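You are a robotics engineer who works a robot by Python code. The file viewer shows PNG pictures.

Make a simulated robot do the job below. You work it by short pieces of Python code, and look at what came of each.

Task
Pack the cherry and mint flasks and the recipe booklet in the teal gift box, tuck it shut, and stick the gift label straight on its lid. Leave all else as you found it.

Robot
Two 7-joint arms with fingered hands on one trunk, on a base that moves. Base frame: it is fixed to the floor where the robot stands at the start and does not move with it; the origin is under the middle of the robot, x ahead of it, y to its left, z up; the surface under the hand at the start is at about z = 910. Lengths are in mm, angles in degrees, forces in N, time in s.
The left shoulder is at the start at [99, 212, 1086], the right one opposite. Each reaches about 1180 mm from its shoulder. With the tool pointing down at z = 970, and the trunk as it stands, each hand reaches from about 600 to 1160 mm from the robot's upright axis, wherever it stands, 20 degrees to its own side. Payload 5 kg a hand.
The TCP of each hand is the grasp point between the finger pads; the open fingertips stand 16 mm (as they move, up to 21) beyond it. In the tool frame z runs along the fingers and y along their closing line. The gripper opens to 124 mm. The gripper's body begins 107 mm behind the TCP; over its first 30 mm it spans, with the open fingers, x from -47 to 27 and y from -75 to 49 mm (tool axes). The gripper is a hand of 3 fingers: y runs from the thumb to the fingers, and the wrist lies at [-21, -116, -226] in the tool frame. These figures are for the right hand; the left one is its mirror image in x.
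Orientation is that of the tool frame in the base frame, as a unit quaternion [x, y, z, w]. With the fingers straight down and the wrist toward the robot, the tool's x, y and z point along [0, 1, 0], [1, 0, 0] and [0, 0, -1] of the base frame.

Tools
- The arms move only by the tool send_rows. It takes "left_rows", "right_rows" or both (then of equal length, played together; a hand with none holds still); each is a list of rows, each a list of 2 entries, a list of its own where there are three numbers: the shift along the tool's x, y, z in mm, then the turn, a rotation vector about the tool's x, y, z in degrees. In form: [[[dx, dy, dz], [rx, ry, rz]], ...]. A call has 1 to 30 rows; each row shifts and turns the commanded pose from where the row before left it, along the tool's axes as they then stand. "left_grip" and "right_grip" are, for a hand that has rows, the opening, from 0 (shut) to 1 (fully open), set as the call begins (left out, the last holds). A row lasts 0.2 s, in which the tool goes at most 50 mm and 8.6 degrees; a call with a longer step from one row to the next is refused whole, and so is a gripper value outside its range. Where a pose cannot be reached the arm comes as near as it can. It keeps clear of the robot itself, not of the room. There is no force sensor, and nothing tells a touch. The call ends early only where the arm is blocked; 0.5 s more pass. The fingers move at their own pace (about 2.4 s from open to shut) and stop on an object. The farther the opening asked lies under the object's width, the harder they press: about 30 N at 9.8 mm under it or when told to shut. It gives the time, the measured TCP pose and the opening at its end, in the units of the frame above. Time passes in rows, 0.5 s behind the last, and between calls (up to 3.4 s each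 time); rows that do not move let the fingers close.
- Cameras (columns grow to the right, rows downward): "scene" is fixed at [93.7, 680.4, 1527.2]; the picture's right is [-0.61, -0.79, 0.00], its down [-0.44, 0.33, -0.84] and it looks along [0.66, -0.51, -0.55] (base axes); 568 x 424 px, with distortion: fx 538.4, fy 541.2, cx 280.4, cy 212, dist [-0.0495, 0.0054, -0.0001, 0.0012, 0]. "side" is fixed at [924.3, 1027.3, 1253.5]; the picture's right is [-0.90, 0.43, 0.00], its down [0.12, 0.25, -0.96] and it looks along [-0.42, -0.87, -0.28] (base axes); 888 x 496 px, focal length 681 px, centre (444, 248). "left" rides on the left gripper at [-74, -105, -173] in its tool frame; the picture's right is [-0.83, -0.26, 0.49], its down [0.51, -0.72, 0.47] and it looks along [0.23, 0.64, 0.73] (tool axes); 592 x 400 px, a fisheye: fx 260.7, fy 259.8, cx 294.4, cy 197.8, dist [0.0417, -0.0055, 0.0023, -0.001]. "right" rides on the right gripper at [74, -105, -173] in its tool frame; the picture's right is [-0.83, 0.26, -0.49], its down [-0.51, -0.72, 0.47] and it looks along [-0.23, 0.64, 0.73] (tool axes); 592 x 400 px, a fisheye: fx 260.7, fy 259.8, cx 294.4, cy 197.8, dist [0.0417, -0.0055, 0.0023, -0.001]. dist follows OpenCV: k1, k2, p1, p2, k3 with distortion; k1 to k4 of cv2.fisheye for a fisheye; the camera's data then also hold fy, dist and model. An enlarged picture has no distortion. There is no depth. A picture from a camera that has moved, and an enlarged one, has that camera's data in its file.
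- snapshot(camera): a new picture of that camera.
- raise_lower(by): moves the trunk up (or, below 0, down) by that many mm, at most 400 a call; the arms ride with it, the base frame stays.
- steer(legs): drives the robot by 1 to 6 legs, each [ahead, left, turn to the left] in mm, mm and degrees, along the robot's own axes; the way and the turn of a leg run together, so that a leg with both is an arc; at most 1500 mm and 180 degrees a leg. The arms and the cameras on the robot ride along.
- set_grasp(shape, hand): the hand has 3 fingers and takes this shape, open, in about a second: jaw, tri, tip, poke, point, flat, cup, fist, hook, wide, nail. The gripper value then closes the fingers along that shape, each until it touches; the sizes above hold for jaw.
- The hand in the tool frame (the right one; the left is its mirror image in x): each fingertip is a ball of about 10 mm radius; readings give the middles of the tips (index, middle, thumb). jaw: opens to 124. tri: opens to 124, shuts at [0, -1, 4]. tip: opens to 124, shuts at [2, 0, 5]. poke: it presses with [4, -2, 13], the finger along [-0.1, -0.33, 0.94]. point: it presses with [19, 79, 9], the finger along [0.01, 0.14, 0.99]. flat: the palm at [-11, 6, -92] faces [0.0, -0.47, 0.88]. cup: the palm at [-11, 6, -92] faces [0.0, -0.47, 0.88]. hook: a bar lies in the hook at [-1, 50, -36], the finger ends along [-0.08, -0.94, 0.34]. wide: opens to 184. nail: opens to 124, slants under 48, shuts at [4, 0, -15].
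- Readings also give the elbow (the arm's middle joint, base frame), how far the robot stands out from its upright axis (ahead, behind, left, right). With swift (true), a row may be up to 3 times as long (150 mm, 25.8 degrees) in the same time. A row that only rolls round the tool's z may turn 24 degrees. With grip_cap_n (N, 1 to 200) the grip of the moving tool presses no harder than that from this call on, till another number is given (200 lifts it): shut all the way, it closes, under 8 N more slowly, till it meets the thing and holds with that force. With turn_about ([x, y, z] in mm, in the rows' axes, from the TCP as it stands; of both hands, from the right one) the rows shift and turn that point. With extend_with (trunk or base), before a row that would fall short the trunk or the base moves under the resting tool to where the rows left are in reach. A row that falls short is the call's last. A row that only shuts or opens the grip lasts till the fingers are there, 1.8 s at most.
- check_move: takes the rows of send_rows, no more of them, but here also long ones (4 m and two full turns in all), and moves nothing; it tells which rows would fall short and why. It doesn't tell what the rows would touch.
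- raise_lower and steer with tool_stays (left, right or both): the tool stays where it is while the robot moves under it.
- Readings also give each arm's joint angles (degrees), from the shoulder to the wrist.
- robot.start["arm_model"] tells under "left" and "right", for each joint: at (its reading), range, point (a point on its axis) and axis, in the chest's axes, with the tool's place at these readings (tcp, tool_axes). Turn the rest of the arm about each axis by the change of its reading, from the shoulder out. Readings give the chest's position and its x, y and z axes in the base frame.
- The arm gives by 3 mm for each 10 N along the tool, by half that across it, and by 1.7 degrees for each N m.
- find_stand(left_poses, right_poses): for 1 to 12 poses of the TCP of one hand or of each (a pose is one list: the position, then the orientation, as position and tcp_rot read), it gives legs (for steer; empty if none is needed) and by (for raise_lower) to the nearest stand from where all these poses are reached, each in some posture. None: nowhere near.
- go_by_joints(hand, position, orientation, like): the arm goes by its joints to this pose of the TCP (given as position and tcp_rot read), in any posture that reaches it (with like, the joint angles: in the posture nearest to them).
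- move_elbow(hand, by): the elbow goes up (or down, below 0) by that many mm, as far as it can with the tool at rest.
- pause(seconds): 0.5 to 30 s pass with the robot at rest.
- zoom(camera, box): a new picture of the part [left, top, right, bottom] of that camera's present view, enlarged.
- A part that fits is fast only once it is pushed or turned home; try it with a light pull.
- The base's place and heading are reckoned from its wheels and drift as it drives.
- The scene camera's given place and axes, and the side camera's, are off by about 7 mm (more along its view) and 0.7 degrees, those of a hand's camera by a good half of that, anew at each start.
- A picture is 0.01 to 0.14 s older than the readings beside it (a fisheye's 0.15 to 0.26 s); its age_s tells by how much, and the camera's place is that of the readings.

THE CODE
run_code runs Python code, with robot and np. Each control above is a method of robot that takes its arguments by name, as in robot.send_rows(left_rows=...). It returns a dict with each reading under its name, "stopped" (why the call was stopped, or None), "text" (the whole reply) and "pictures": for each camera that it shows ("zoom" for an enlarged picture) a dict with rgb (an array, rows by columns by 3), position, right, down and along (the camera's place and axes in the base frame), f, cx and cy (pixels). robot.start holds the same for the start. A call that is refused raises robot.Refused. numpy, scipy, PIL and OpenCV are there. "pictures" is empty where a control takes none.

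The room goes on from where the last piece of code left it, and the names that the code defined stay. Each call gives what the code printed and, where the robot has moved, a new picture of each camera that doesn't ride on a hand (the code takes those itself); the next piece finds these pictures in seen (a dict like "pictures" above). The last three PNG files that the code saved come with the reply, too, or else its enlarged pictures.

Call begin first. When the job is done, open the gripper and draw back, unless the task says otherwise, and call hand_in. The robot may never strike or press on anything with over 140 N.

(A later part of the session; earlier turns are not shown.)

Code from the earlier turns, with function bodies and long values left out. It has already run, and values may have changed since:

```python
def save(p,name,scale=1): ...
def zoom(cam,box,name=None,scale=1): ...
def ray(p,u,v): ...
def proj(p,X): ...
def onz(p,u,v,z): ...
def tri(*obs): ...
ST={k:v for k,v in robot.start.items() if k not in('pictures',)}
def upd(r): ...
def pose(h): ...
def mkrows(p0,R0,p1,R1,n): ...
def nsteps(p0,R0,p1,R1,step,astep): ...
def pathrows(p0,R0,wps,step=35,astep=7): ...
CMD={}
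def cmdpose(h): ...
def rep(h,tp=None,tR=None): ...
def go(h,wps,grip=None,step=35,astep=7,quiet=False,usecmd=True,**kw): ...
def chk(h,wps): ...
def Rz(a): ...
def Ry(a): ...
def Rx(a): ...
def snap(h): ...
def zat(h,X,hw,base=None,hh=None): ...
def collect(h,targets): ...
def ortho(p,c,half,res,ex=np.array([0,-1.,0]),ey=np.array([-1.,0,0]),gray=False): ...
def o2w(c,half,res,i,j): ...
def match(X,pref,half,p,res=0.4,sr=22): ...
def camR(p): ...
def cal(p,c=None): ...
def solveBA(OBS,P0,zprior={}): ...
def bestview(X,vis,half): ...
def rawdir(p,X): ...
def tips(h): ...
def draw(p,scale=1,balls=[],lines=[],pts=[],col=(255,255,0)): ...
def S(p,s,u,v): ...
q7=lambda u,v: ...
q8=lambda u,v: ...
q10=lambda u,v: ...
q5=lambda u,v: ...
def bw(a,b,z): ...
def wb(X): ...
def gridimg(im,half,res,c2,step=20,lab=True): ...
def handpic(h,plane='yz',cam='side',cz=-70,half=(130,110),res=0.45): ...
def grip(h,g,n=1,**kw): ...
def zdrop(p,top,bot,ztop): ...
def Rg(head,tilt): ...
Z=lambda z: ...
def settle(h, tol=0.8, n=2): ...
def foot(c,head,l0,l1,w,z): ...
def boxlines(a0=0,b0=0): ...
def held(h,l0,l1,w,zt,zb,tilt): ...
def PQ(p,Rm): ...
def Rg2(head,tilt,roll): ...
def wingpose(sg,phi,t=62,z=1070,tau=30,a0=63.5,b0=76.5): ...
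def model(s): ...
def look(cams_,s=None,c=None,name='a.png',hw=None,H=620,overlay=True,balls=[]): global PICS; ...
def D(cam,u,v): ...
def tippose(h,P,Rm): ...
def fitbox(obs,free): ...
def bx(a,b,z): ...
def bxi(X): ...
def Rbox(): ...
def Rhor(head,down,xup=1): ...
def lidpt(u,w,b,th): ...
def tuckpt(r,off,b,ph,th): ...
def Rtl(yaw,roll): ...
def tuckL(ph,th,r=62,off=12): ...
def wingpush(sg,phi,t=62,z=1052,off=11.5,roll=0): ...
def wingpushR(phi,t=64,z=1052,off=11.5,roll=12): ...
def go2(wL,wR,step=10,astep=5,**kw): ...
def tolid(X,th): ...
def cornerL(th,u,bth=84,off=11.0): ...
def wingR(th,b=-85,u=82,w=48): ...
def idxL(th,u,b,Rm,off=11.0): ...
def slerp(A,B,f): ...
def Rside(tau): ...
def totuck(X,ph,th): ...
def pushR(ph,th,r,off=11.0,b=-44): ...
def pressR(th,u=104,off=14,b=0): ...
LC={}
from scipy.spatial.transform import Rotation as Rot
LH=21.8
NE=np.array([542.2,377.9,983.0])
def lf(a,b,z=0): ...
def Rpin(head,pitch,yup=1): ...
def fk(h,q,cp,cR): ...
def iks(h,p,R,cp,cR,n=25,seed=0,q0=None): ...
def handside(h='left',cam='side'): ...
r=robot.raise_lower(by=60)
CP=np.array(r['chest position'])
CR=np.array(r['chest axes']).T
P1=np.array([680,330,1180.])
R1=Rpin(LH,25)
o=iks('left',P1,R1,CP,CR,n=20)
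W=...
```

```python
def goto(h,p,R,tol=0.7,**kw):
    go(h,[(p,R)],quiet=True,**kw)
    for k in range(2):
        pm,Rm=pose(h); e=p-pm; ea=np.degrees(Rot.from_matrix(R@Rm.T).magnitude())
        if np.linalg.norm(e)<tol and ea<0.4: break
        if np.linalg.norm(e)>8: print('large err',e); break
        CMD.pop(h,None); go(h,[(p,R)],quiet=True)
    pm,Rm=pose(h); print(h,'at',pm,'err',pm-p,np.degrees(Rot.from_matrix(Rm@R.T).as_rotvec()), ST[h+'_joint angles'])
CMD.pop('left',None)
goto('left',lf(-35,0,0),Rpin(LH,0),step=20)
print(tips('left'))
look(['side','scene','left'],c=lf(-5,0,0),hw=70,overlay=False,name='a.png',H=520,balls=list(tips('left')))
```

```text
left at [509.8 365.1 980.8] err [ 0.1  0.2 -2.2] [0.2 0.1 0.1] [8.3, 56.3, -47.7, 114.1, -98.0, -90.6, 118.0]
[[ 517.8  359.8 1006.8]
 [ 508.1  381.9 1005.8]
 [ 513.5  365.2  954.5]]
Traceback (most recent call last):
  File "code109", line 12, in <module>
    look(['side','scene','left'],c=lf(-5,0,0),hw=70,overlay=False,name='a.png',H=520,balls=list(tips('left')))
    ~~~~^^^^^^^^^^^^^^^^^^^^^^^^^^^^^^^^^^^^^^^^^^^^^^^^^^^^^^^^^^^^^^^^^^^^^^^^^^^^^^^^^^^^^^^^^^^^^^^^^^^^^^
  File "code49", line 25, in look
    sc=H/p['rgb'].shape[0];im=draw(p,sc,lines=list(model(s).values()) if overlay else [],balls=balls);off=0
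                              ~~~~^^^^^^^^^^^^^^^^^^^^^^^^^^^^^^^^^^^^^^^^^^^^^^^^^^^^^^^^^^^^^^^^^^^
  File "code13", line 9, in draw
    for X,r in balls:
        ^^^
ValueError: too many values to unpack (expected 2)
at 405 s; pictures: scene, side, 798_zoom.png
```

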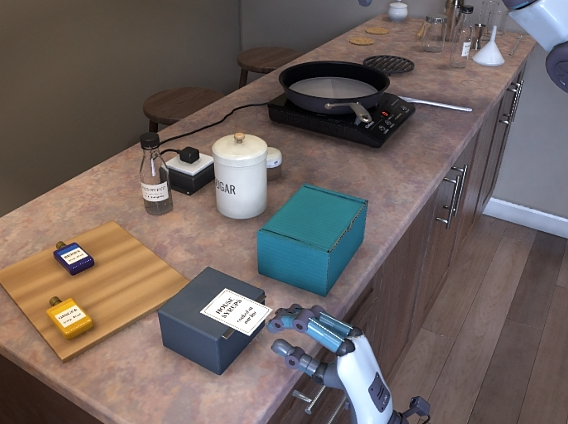

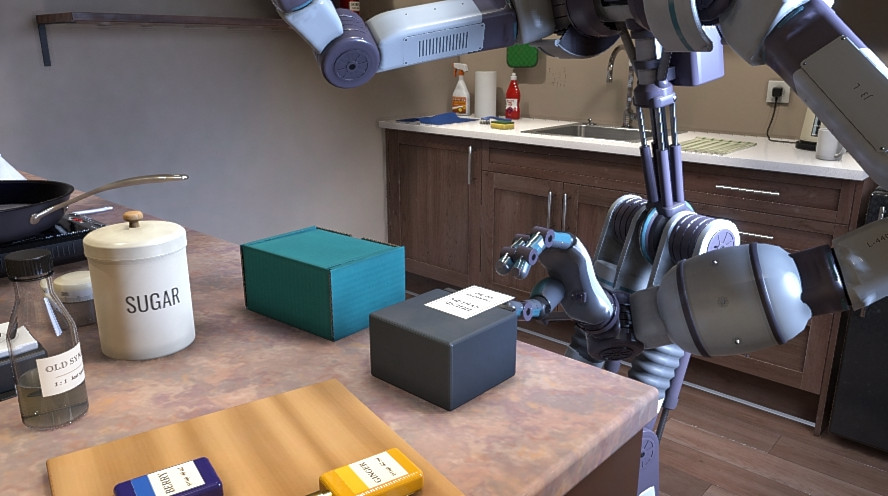

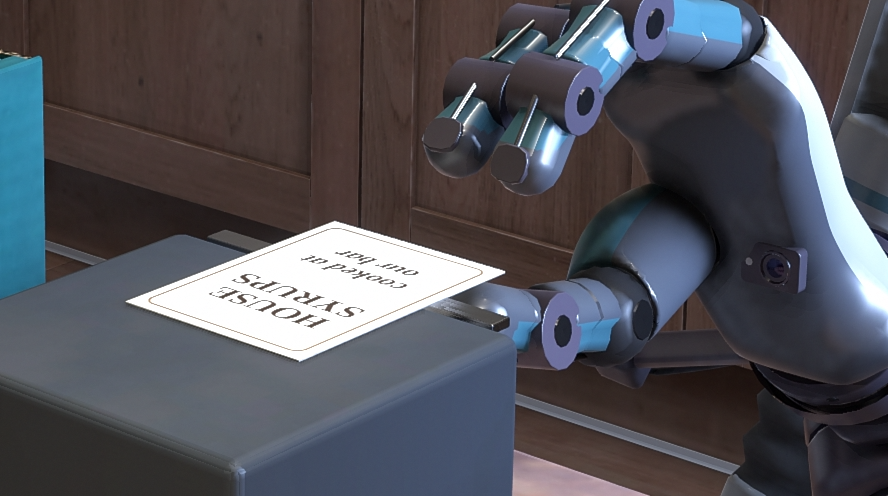

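```python
print(pose('left')[0], CMD['left'][0])
B=[(t,10) for t in tips('left')]+[(LC[k],1) for k in ['FL','FR','NL','NR']]
look(['side','scene','left'],c=lf(-5,0,0),hw=70,overlay=False,name='a.png',H=520,balls=B)
```

```text
[509.8 365.1 980.8] [509.7 364.9 983. ]
at 405 s; pictures: a.png
```

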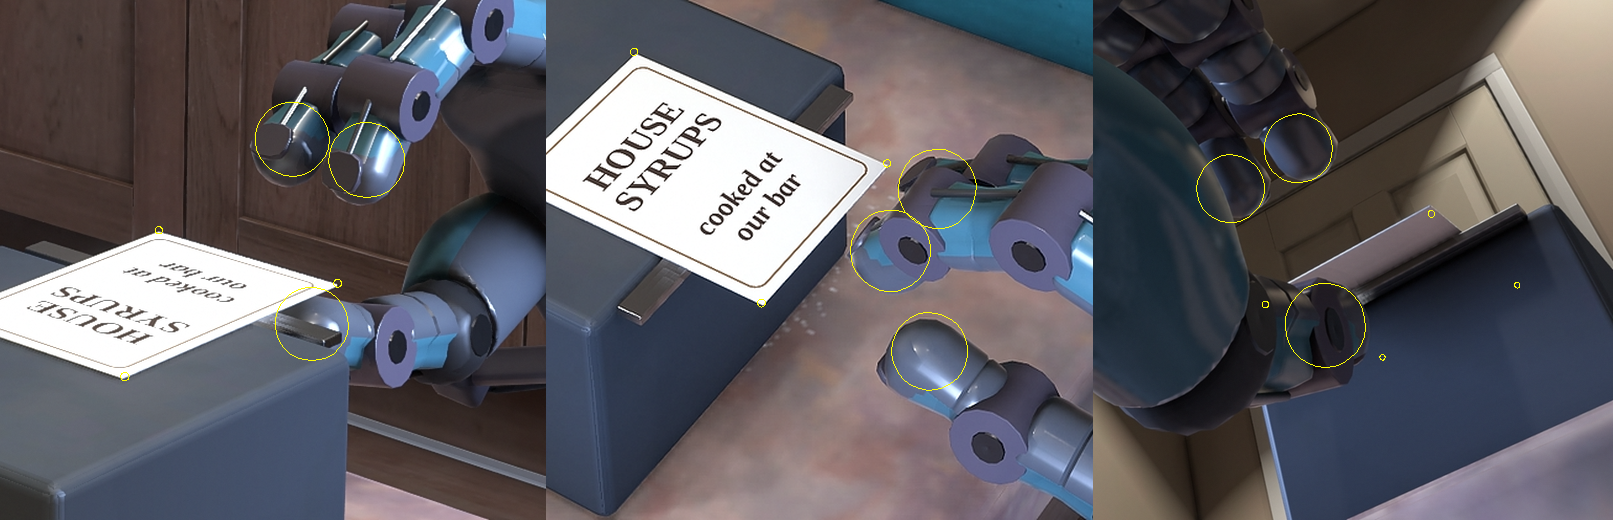

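```python
CMD.pop('left',None)
go('left',[(lf(-12,0,2.3),Rpin(LH,0))],step=8)
CMD.pop('left',None)
go('left',[(lf(6,0,2.3),Rpin(LH,0))],step=5)
grip('left',0.11,n=3,grip_cap_n=7)
print(pose('left')[0],lf(6,0,2.3))
B=[(t,10) for t in tips('left')]+[(LC[k],1) for k in ['FL','FR','NL','NR']]
look(['side','scene','left'],c=lf(10,0,0),hw=55,overlay=False,name='a.png',H=520,balls=B)
```

```text
left p=[531.2 373.4 985.8] w=29.6 j=[ 10.   56.2 -46.7 112.9 -96.5 -88.7 118.7] elb=[  36.7  592.4 1063.8] err=[ 0.1 -0.   0.5] aerr=[0.4 0.1 0.3]
left p=[547.6 379.4 984.8] w=29.6 j=[ 12.   56.3 -47.2 111.3 -95.1 -88.  120.5] elb=[  48.   595.5 1063.6] err=[-0.2 -0.7 -0.5] aerr=[-0.4 -0.  -0.4]
left w 14.3 [[-8.4, 15.9, 4.9], [15.7, 16.9, 4.8], [0.5, -17.1, 3.2]] None
[547.4 379.3 984.7] [547.8 380.1 985.3]
at 408 s; pictures: scene, side, a.png
```

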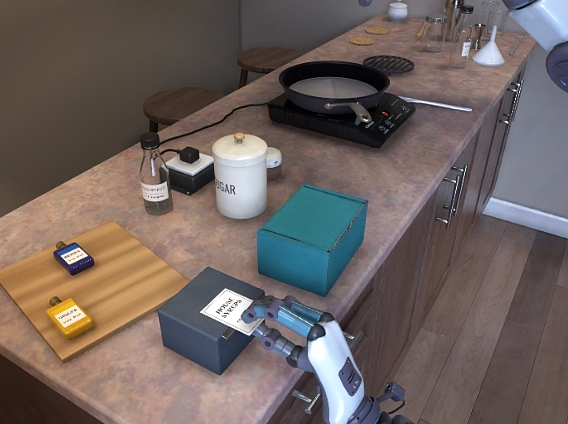

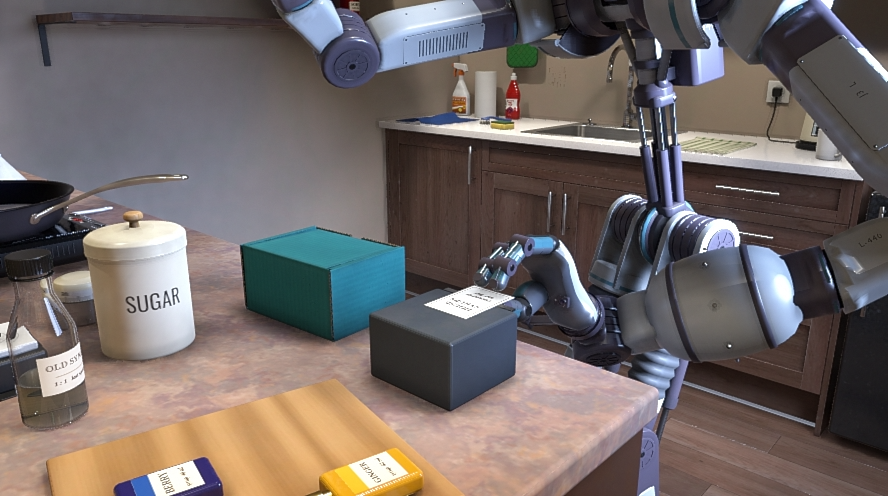

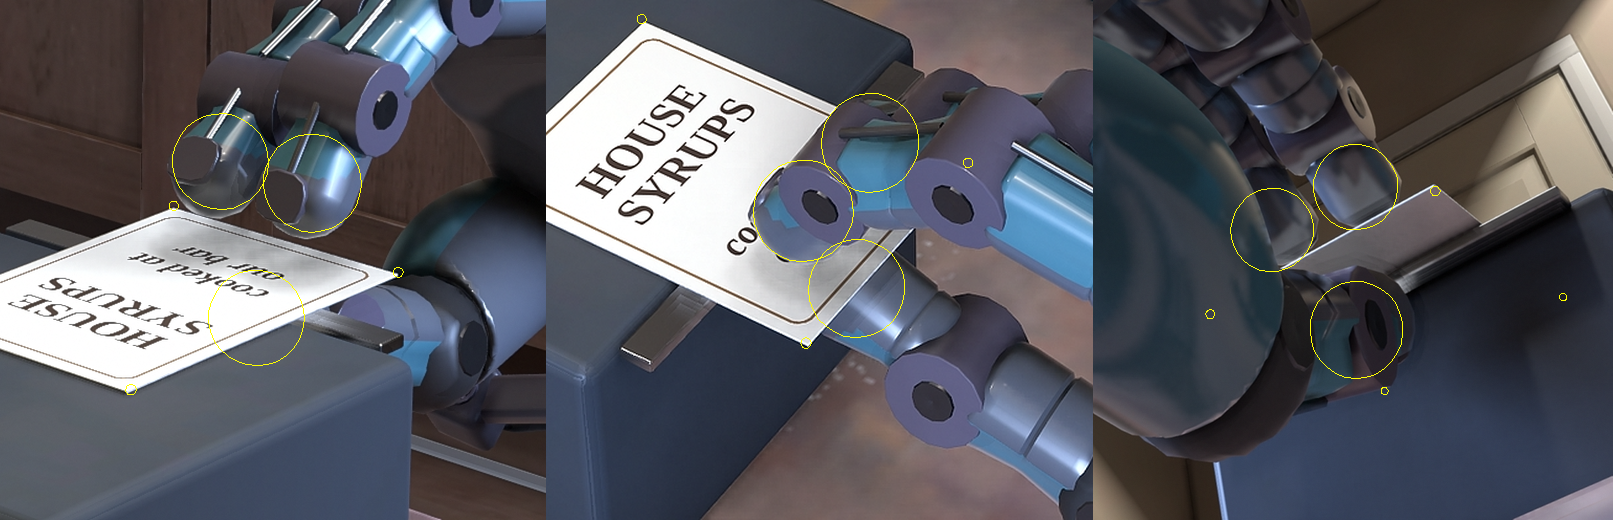

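```python
grip('left',0.0,n=8,grip_cap_n=7)
print(pose('left')[0])
B=[(LC[k],1) for k in ['FL','FR','NL','NR']]
look(['side','scene','left'],c=lf(25,0,0),hw=60,overlay=False,name='a.png',H=520,balls=B)
```

```text
left w 0.2 [[-8.1, 7.7, 4.2], [15.1, 7.7, 5.9], [-0.2, -8.5, 3.0]] None
[548.  379.6 984.6]
at 411 s; pictures: scene, side, a.png
```

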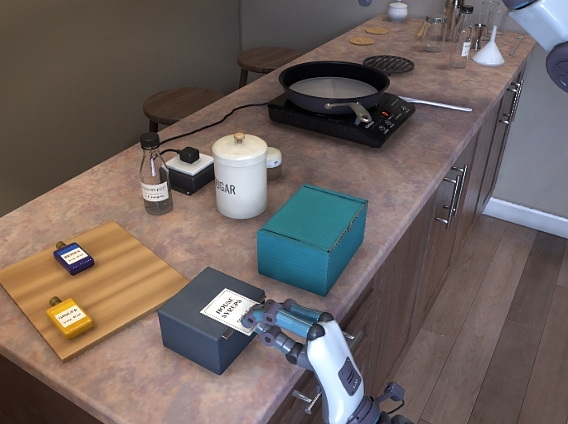

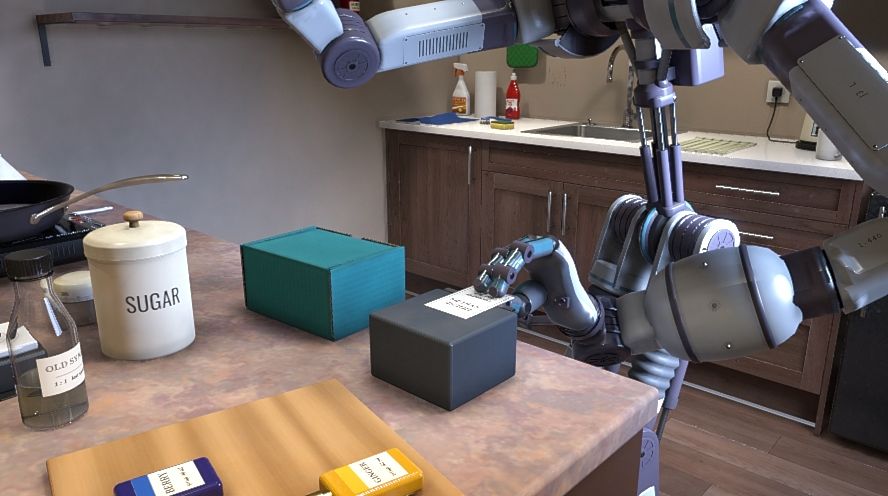

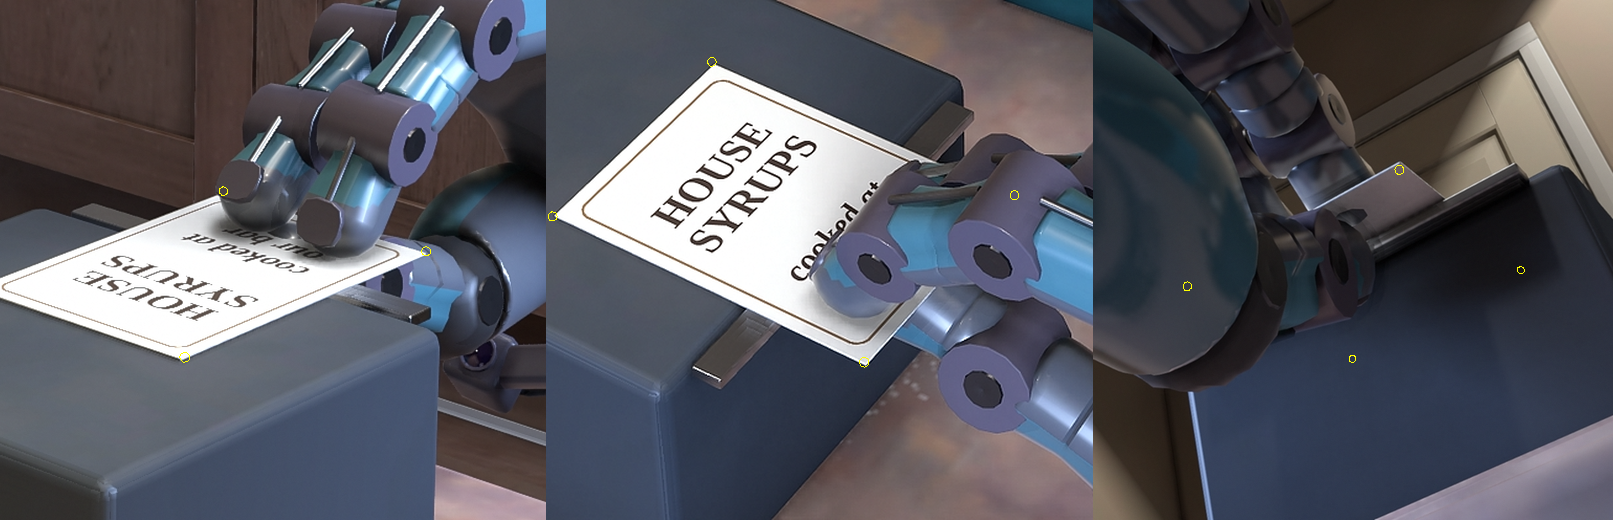

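```python
pc,Rc=CMD['left']
go('left',[(pc+lf(-5,0,6)-NE,Rc)],step=2)
print(ST['left_fingertips'])
look(['side','scene','left'],c=lf(25,0,0),hw=60,overlay=False,name='a.png',H=520,balls=B)
```

```text
left p=[542.  377.8 993.2] w=0.2 j=[ 11.4  56.8 -47.  112.7 -95.  -88.2 119.7] elb=[  43.   598.8 1067.3] err=[-1.1 -0.5  1.9] aerr=[-0.3  0.  -0.3]
[[-8.1, 7.7, 4.2], [15.1, 7.7, 5.9], [-0.2, -8.5, 3.0]]
at 412 s; pictures: scene, side, a.png
```

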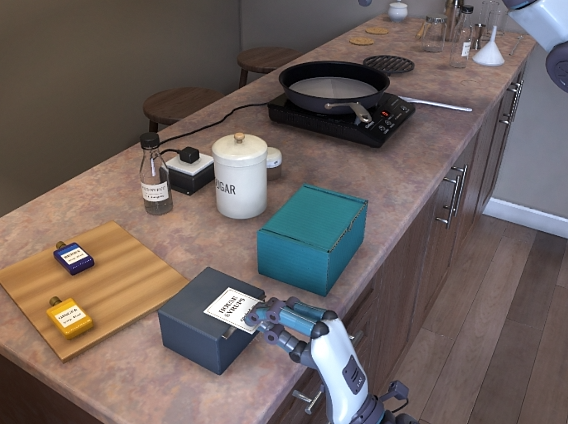

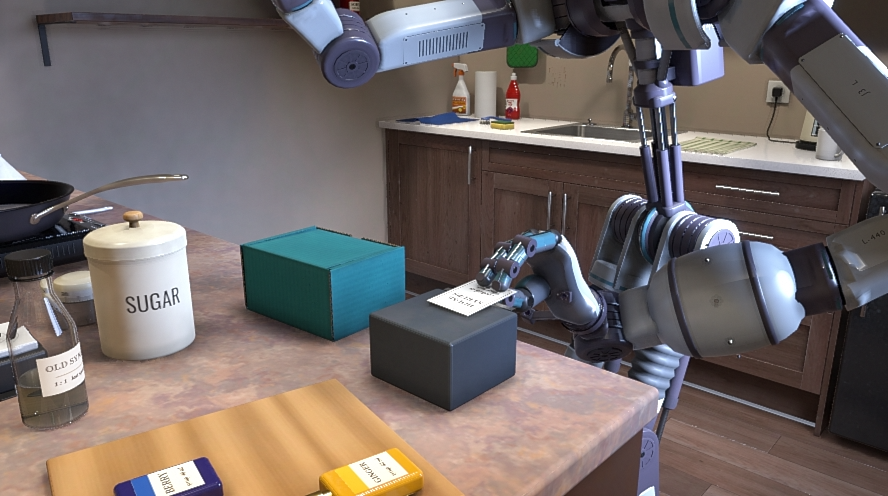

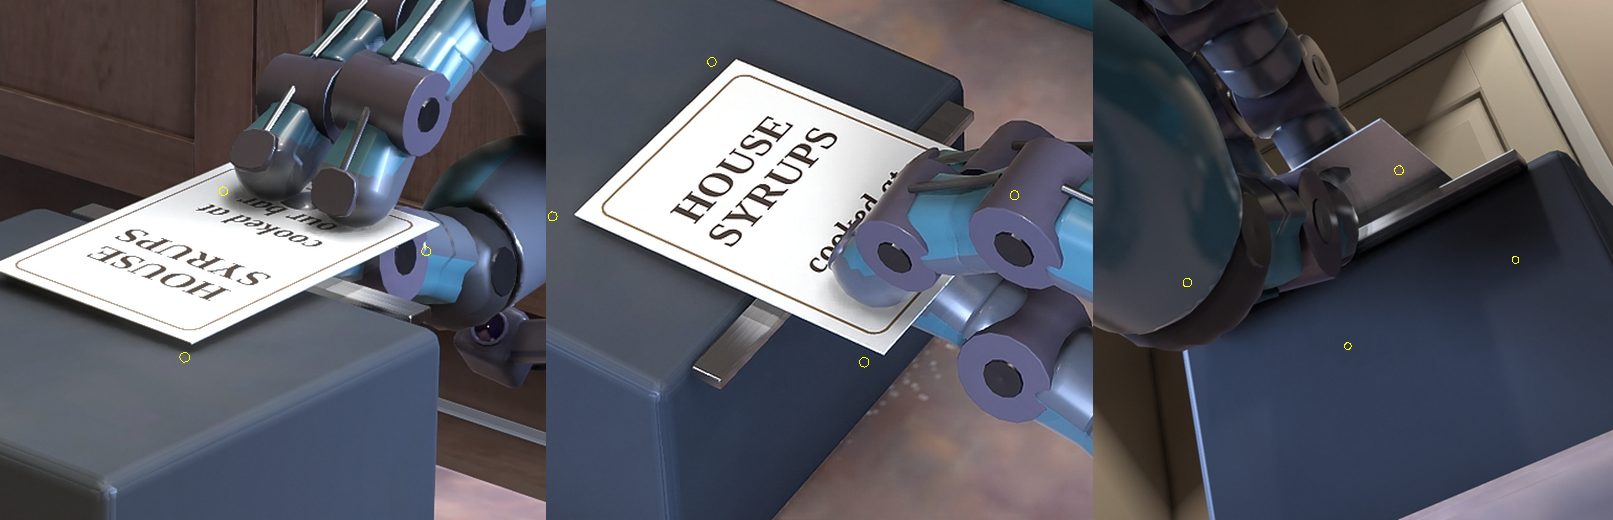

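```python
pc,Rc=CMD['left']
go('left',[(pc+lf(-3,0,15)-NE,Rc),(pc+lf(0,0,55)-NE,Rc)],step=6)
print(ST['left_fingertips'])
p,R=pose('left')
look(['side','scene','left'],c=p+R[:,2]*35,hw=65,overlay=False,name='a.png',H=560)
```

```text
left p=[ 542.8  378.6 1047. ] w=0.8 j=[ 11.   60.5 -44.3 119.7 -91.6 -86.9 115.6] elb=[  43.4  614.6 1092.8] err=[-0.3  0.3  0.7] aerr=[-0.4  0.  -0.1]
[[-8.1, 7.7, 4.2], [15.5, 7.2, 4.7], [-0.2, -8.5, 3.0]]
at 414 s; pictures: scene, side, a.png
```

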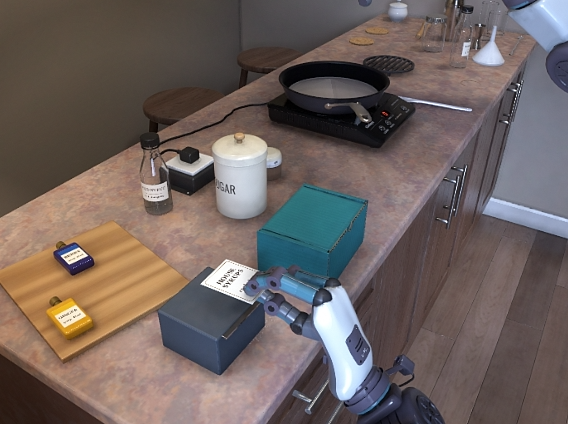

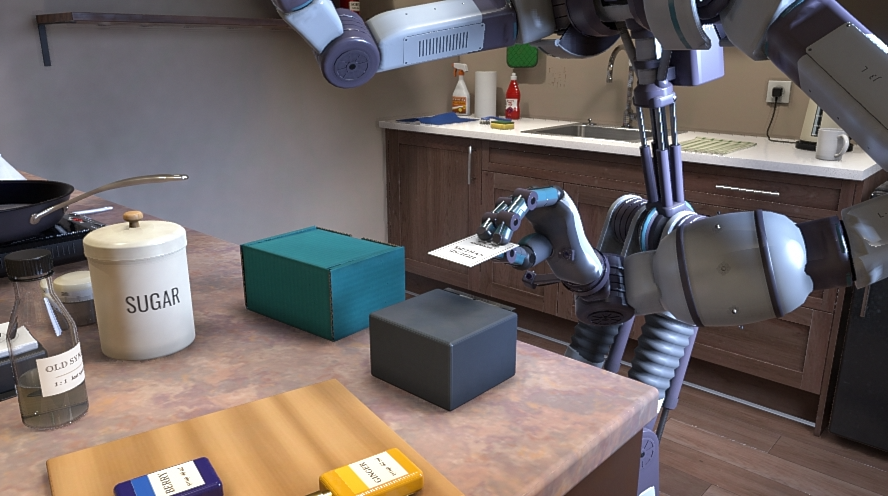

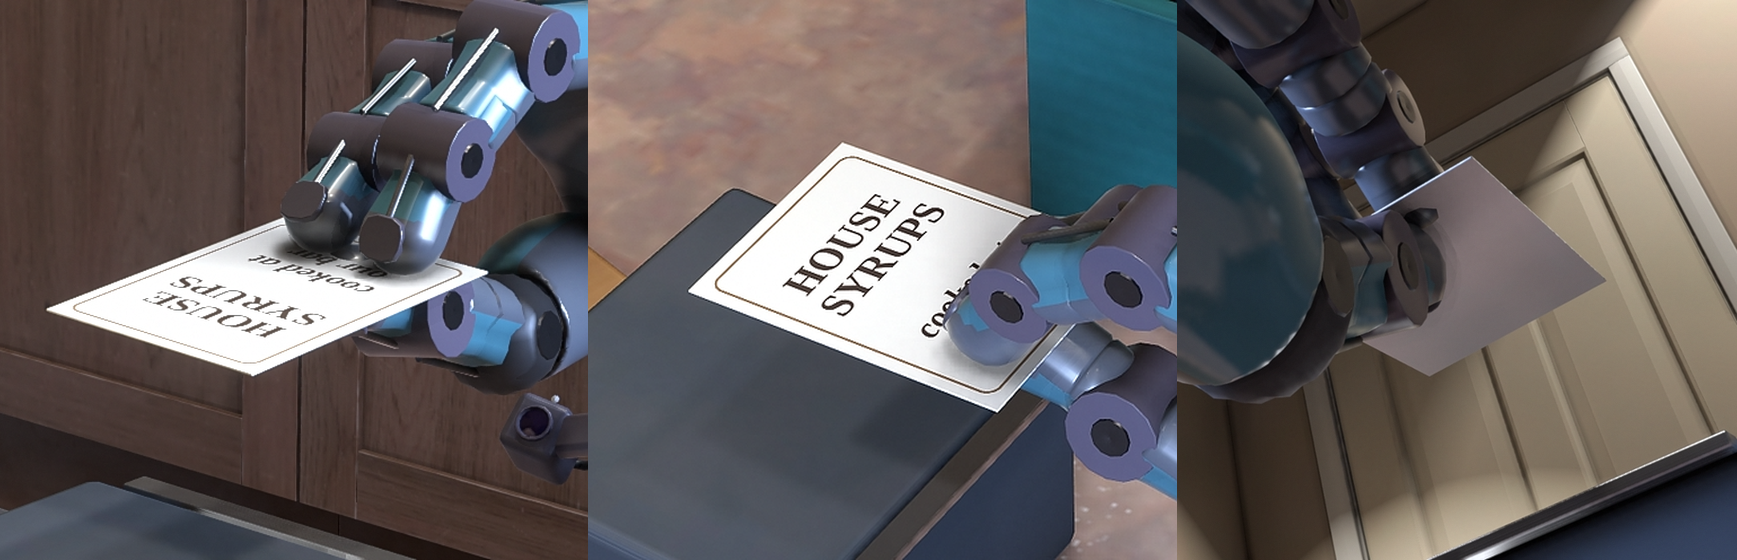

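```python
obs={'FL':[('side',252,376),('scene',688,291),('left',1428,376)],
     'FR':[('side',46,309),('scene',841,142),('left',1606,279)],
     'NL':[('side',489,271),('scene',997,413)],
     }
p,R=pose('left'); LT={}
for k,v in obs.items():
    res=tri(*[D(*o) for o in v]); LT[k]=R.T@(res[0]-p); print(k,res,LT[k])
    if len(v)==3:
        res=tri(*[D(*o) for o in v[:2]]); print('   fixed only',res,R.T@(res[0]-p))
look(['side','scene'],c=bx(0,0,985),hw=125,overlay=False,name='a.png',H=800)
```

```text
FL (array([ 603.8,  434.2, 1039.3]), array([1.5, 1. , 2.3])) [29.1 -7.3 77.2]
   fixed only (array([ 604.2,  434.5, 1037.9]), array([0.1, 0.1])) [29.3 -8.7 77.7]
FR (array([ 626.2,  378.8, 1042.2]), array([1.4, 1. , 2.2])) [-30.6  -4.7  77.6]
   fixed only (array([ 626.8,  379. , 1040.9]), array([0.1, 0.1])) [-30.6  -6.   78.2]
NL (array([ 524.9,  403.2, 1042.6]), array([0.2, 0.2])) [29.5 -4.3 -7.5]
at 414 s; pictures: a.png
```

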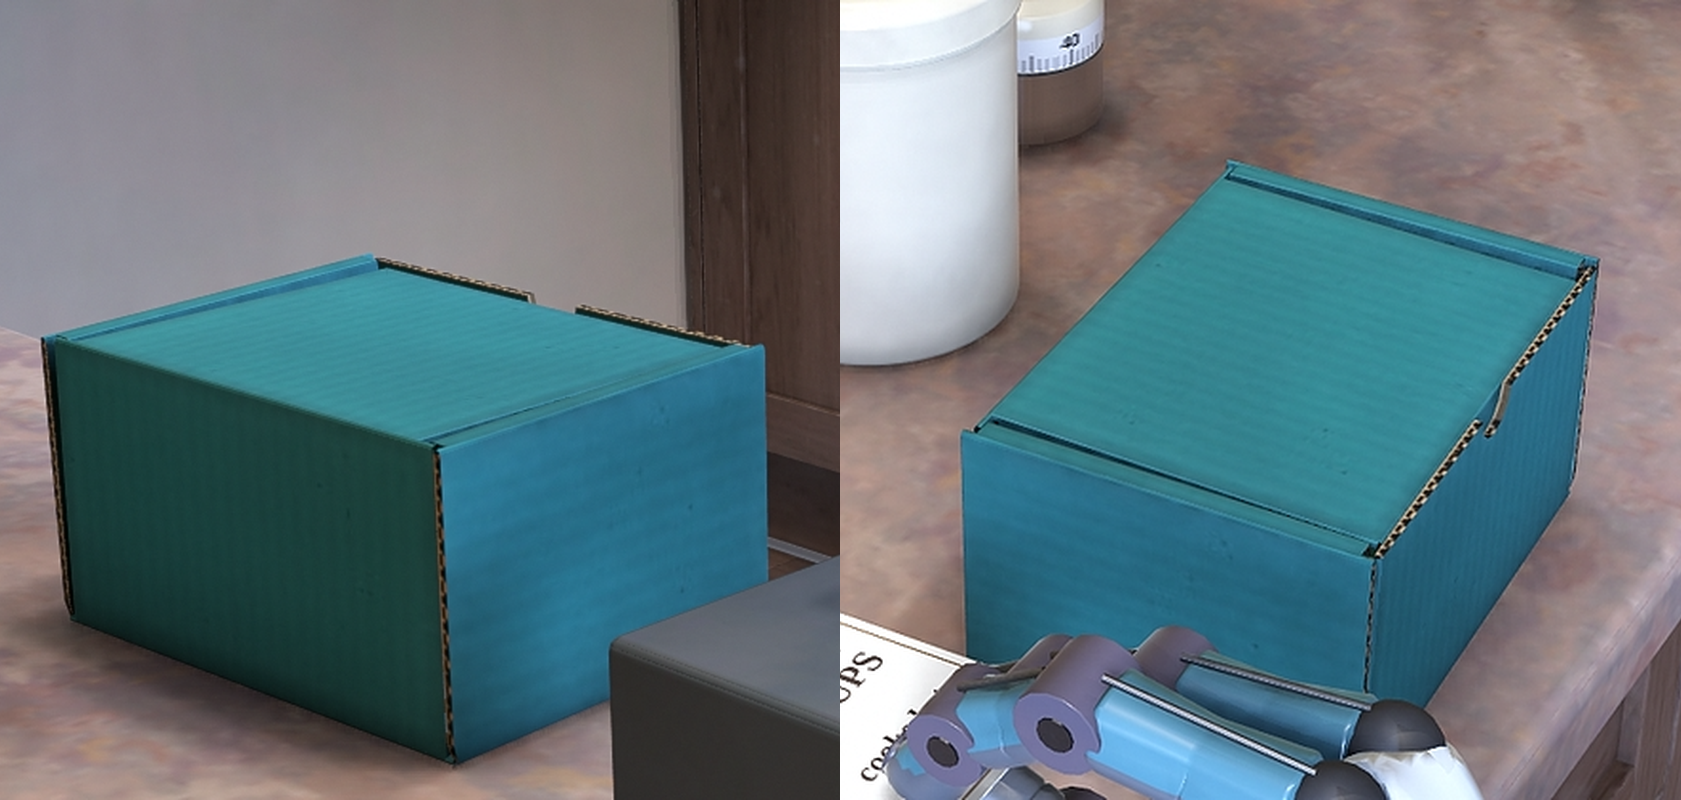

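```python
ob={'BL':[('side',441,448),('scene',961,432)],
    'BR':[('side',41,338),('scene',1226,160)],
    'FR':[('side',372,254),('scene',1599,258)],
    'FL':[('side',764,345),('scene',1369,559)],
    'lidFR':[('side',386,268),('scene',1574,279)],
    'lidBR':[('side',74,341),('scene',1227,178)],
    'lidBL':[('side',424,441),('scene',992,417)],
    'lidFL':[('side',730,346),('scene',1378,542)]}
BC={}
for k,v in ob.items():
    res=tri(*[D(*o) for o in v]); BC[k]=res[0]; print(k,res,bxi(res[0]))
hd=lambda v: np.degrees(np.arctan2(v[1],v[0]))
print(hd(BC['BL']-BC['FL']),hd(BC['BR']-BC['FR']),hd(BC['BL']-BC['BR'])-90,hd(BC['FL']-BC['FR'])-90)
print((BC['BL']+BC['BR']+BC['FL']+BC['FR'])/4, bx(0,0,1000))
```

```text
BL (array([ 704.2,  271.7, 1001.6]), array([0.3, 0.3])) [  63.6   89.9 1001.6]
BR (array([ 781. ,  110.1, 1001.2]), array([0.1, 0.1])) [  63.9  -89.  1001.2]
FR (array([ 661.5,   54. , 1001.2]), array([0.3, 0.3])) [ -68.   -88.6 1001.2]
FL (array([ 586.6,  216.8, 1001.5]), array([0.4, 0.4])) [ -66.2   90.5 1001.5]
lidFR (array([660.2,  66.1, 998.8]), array([0.1, 0.1])) [-64.1 -77.2 998.8]
lidBR (array([ 772.3,  116.6, 1000.7]), array([0.1, 0.1])) [  58.9  -79.4 1000.7]
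lidBL (array([ 705.6,  259.7, 1000.6]), array([0.2, 0.2])) [  59.7   78.4 1000.6]
lidFL (array([593.6, 207.2, 999.3]), array([0., 0.])) [-64.   78.9 999.3]
25.024613627012062 25.136069645419536 25.406862277434726 24.720469836373454
[ 683.3  163.1 1001.4] [ 685.1  163.2 1000. ]
at 414 s; pictures: none, as the robot has not moved
```

```python
C0=np.array([683.3,163.1,0.]); H0=25.1
def cb(a,b,z):
    c,s=np.cos(np.radians(H0)),np.sin(np.radians(H0))
    return C0+np.array([a*c-b*s,a*s+b*c,z])
def cbi(X):
    c,s=np.cos(np.radians(H0)),np.sin(np.radians(H0)); d=X-C0
    return np.array([d[0]*c+d[1]*s,-d[0]*s+d[1]*c,d[2]])
def setlab(FL,FR,NL):
    global Ft,RLt
    Ft=(FL+FR)/2; z=FL-NL; z/=np.linalg.norm(z); x=FL-FR; x/=np.linalg.norm(x)
    y=np.cross(z,x); y/=np.linalg.norm(y)
    U,_,Vt=np.linalg.svd(np.column_stack([x,y,z])); RLt=U@Vt
setlab(np.array([29.3,-8.7,77.7]),np.array([-30.6,-6.0,78.2]),np.array([29.5,-4.3,-7.5]))
def labpose(a,b,z,th,dh=0):
    R=Rpin(H0+dh,th)@RLt.T
    return cb(a,b,z)-R@Ft, R
def labcorners():
    p,R=pose('left')
    return [p+R@(Ft+RLt@np.array([x,0,z])) for x,z in [(30,0),(-30,0),(-30,-85),(30,-85)]]
pc,Rc=CMD['left']
W=[(pc+np.array([5,-20,25.]),Rpin(LH,6)),labpose(42.5,60,1050,18),labpose(42.5,0,1025,23)]
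print(W[-1][0]); chk('left',W)
CMD.pop('left',None)
go('left',W,step=14,astep=3)
print([cbi(c) for c in labcorners()])
look(['side','scene'],c=cb(0,0,1020),hw=110,overlay=False,name='a.png',H=800,balls=[(c,1) for c in labcorners()])
```

```text
[ 657.5  151.7 1058.6]
every row is in reach
left fingertips at the last pose, as now bent (base frame): [[666.0, 144.0, 1066.0], [657.0, 166.0, 1067.0], [656.0, 150.0, 1051.0]]
left p=[ 656.4  150.5 1058. ] w=0.9 j=[ 30.   30.1 -50.  119.3 -72.  -77.9  76.1] elb=[172.  427.6 946.5] err=[-1.1 -1.2 -0.6] aerr=[ 0.3 -0.1  0.1]
[array([  41.1,   29.6, 1024.8]), array([  41.2,  -30.4, 1024.5]), array([ -37.2,  -30.6, 1057.4]), array([ -37.3,   29.4, 1057.7])]
at 419 s; pictures: scene, side, a.png
```

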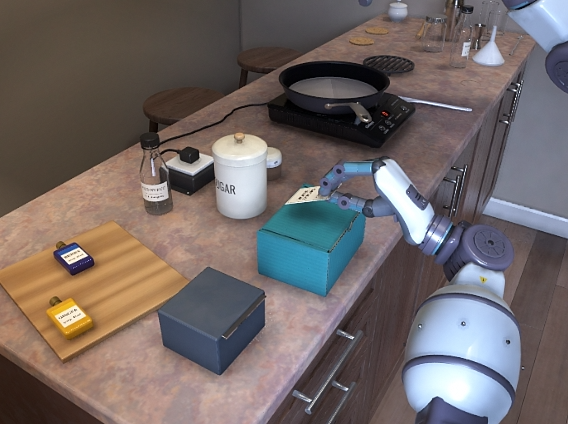

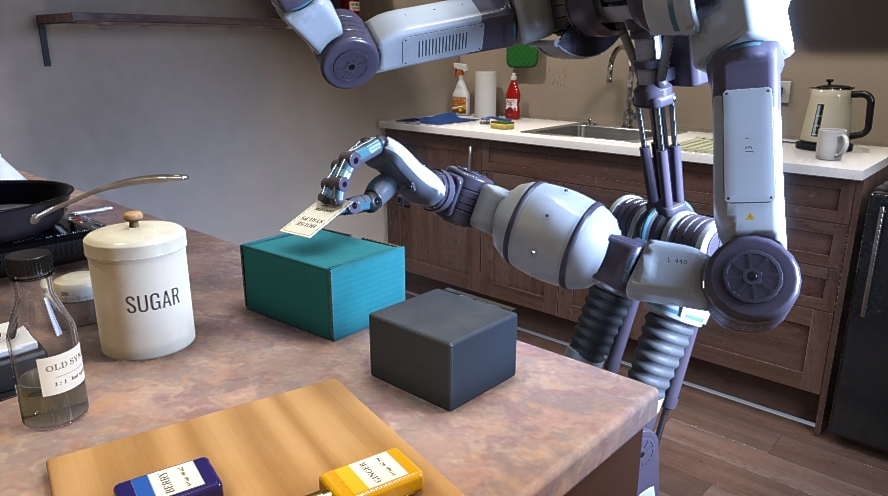

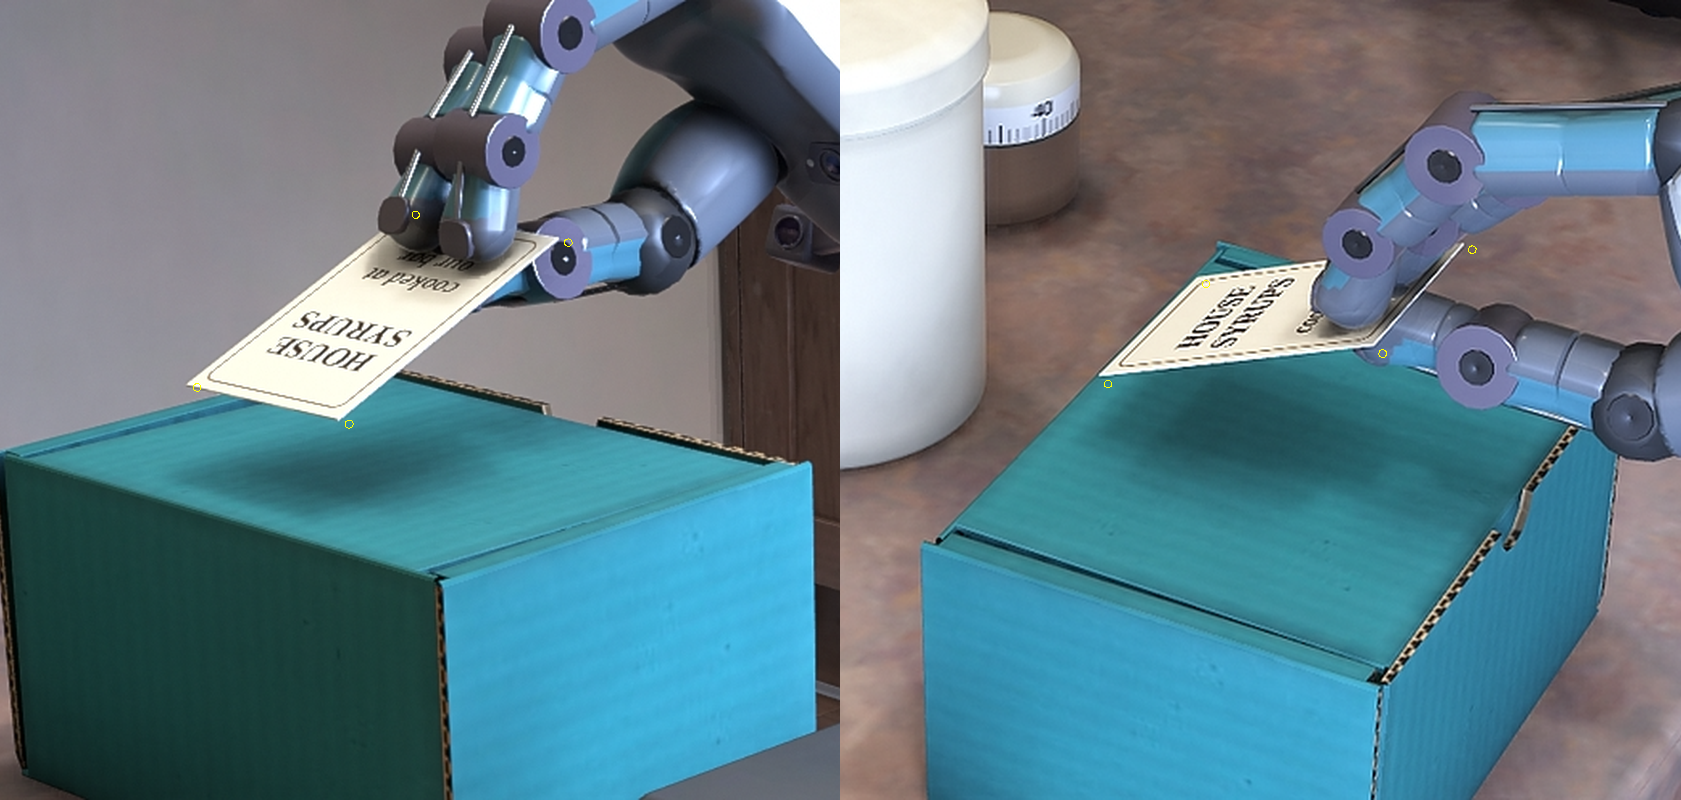

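```python
obs={'FL':[('side',339,420),('scene',1099,376)],
     'FR':[('side',187,384),('scene',1197,277)],
     'NL':[('side',558,237),('scene',1375,346)]}
p,R=pose('left'); LT={}
for k,v in obs.items():
    res=tri(*[D(*o) for o in v]); LT[k]=R.T@(res[0]-p); print(k,cbi(res[0]),res[1],LT[k])
setlab(LT['FL'],LT['FR'],LT['NL'])
RP2=Rtl(85,15)
print(RP2)
CMD.pop('right',None)
W=[tippose('right',cb(45,-50,1200),RP2),tippose('right',cb(45,-45,1075),RP2)]
chk('right',W+[tippose('right',cb(36,0,1040),RP2),tippose('right',cb(36,0,1008),RP2),tippose('right',cb(-35,25,1008),RP2)])
```

```text
FL [  43.9   29.3 1026.3] [0.1 0.1] [29.2 -6.4 80. ]
FR [  44.   -30.7 1025.8] [0.1 0.1] [-30.7  -3.8  80.3]
NL [ -34.8   28.5 1059. ] [0.4 0.4] [28.4 -2.1 -5.2]
[[-0.9 -0.3 -0.1]
 [-0.3  0.9  0.2]
 [-0.   0.3 -1. ]]
every row is in reach
right fingertips at the last pose, as now bent (base frame): [[642.0, 171.0, 1007.0], [708.0, 88.0, 1051.0], [655.0, 125.0, 1028.0]]
at 419 s; pictures: scene, side
```

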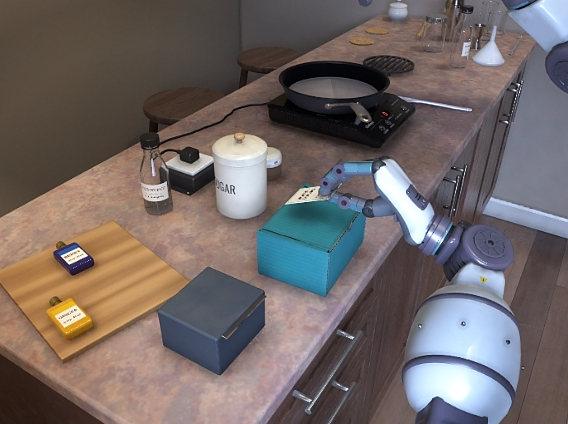

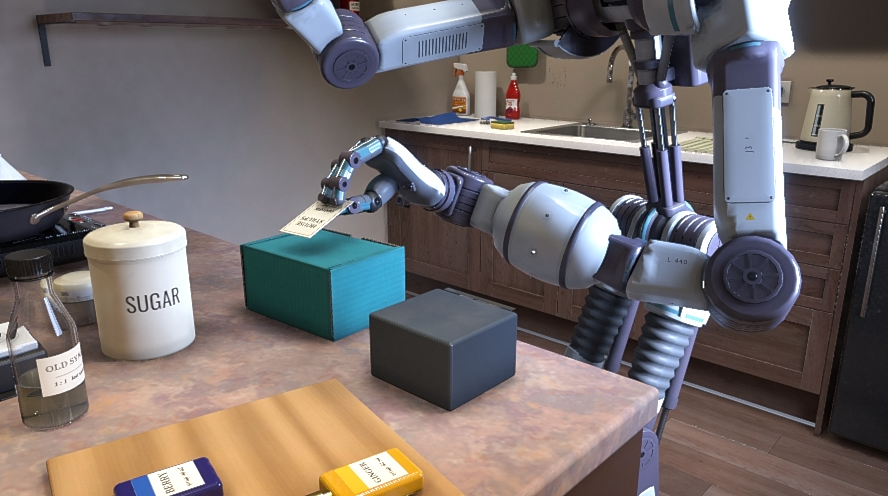

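```python
go('right',W,step=28,astep=5)
print(cbi(tips('right')[0]), pose('left')[0])
look(['side','scene','right'],c=cb(10,0,1020),hw=100,overlay=False,name='a.png',H=600,balls=[(c,1) for c in labcorners()]+[(tips('right')[0],10)])
```

```text
right p=[ 788.4   77.  1053.6] w=118.9 j=[ 78.6   9.2 -46.6  52.3  97.5 -90.6 -75.6] elb=[ 472.9 -262.  1178. ] err=[1.1 0.3 0. ] aerr=[ 0.3 -0.1 -0.1]
[  46.   -47.7 1073.3] [ 657.3  149.6 1058.4]
at 422 s; pictures: scene, side, a.png
```

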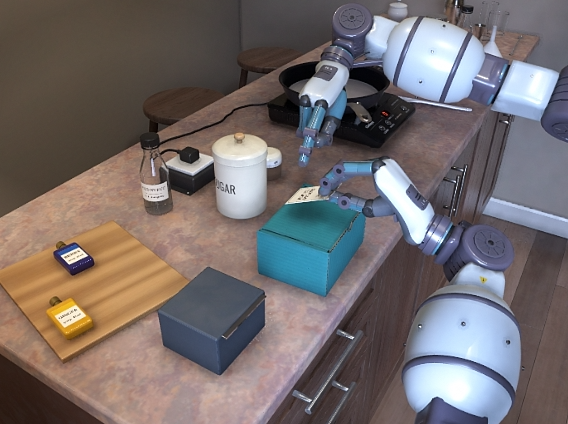

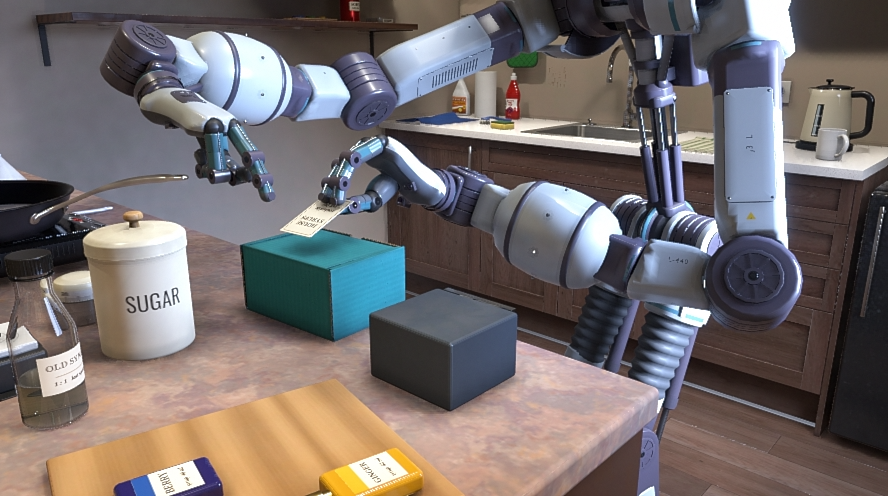

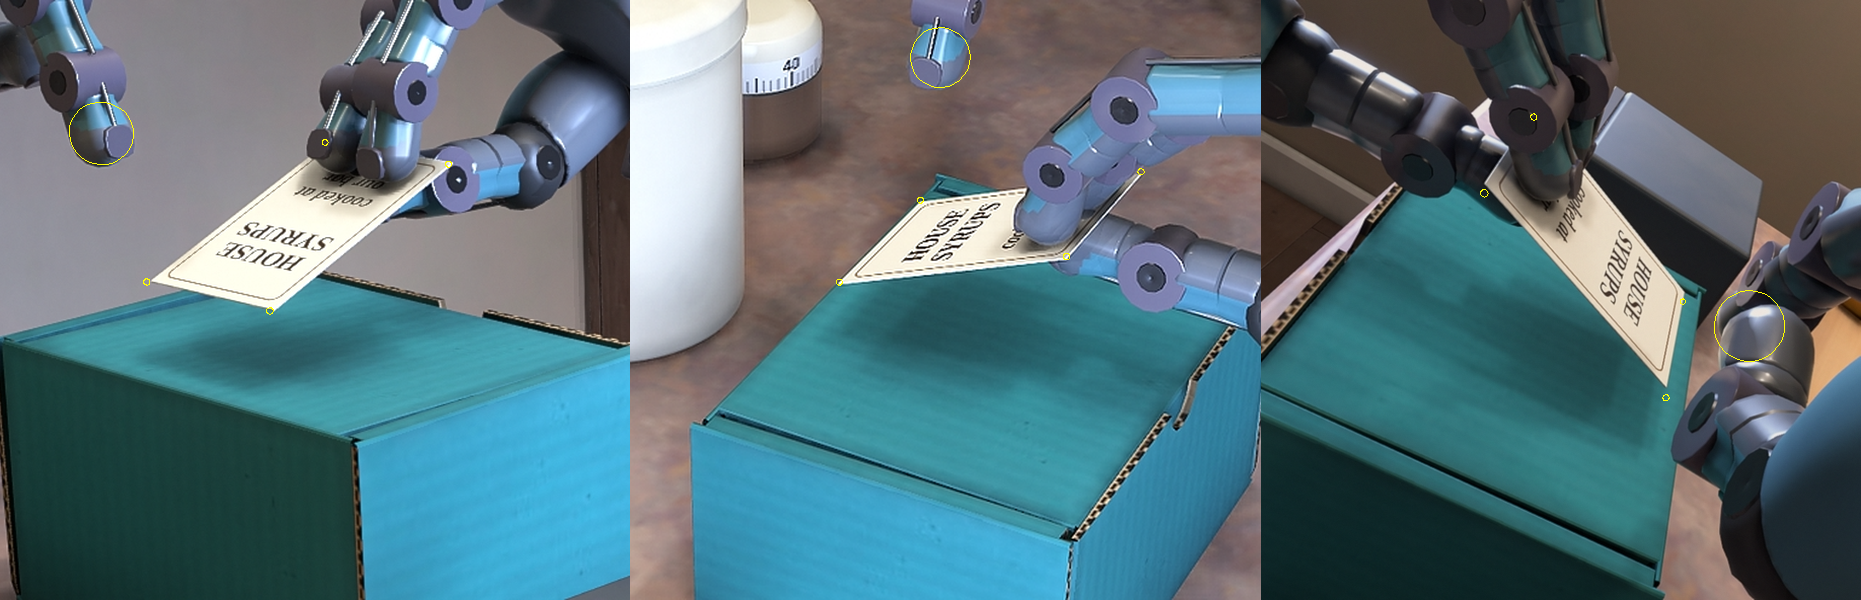

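```python
CMD.pop('left',None)
go('left',[labpose(42.5,0,1004,22)],step=5,astep=2)
print([cbi(c) for c in labcorners()])
look(['side','scene','right'],c=cb(5,0,1008),hw=75,overlay=False,name='a.png',H=620)
```

```text
left p=[ 654.7  150.3 1035.7] w=1.1 j=[ 29.   30.5 -51.1 117.2 -74.  -78.1  79.8] elb=[165.  430.6 948.8] err=[ 0.4 -0.5  0.5] aerr=[-0.1  0.2  0. ]
[array([  42.5,   29.4, 1004.2]), array([  42.5,  -30.6, 1004.2]), array([ -36.1,  -30.7, 1036.4]), array([ -36.2,   29.3, 1036.4])]
at 424 s; pictures: scene, side, a.png
```

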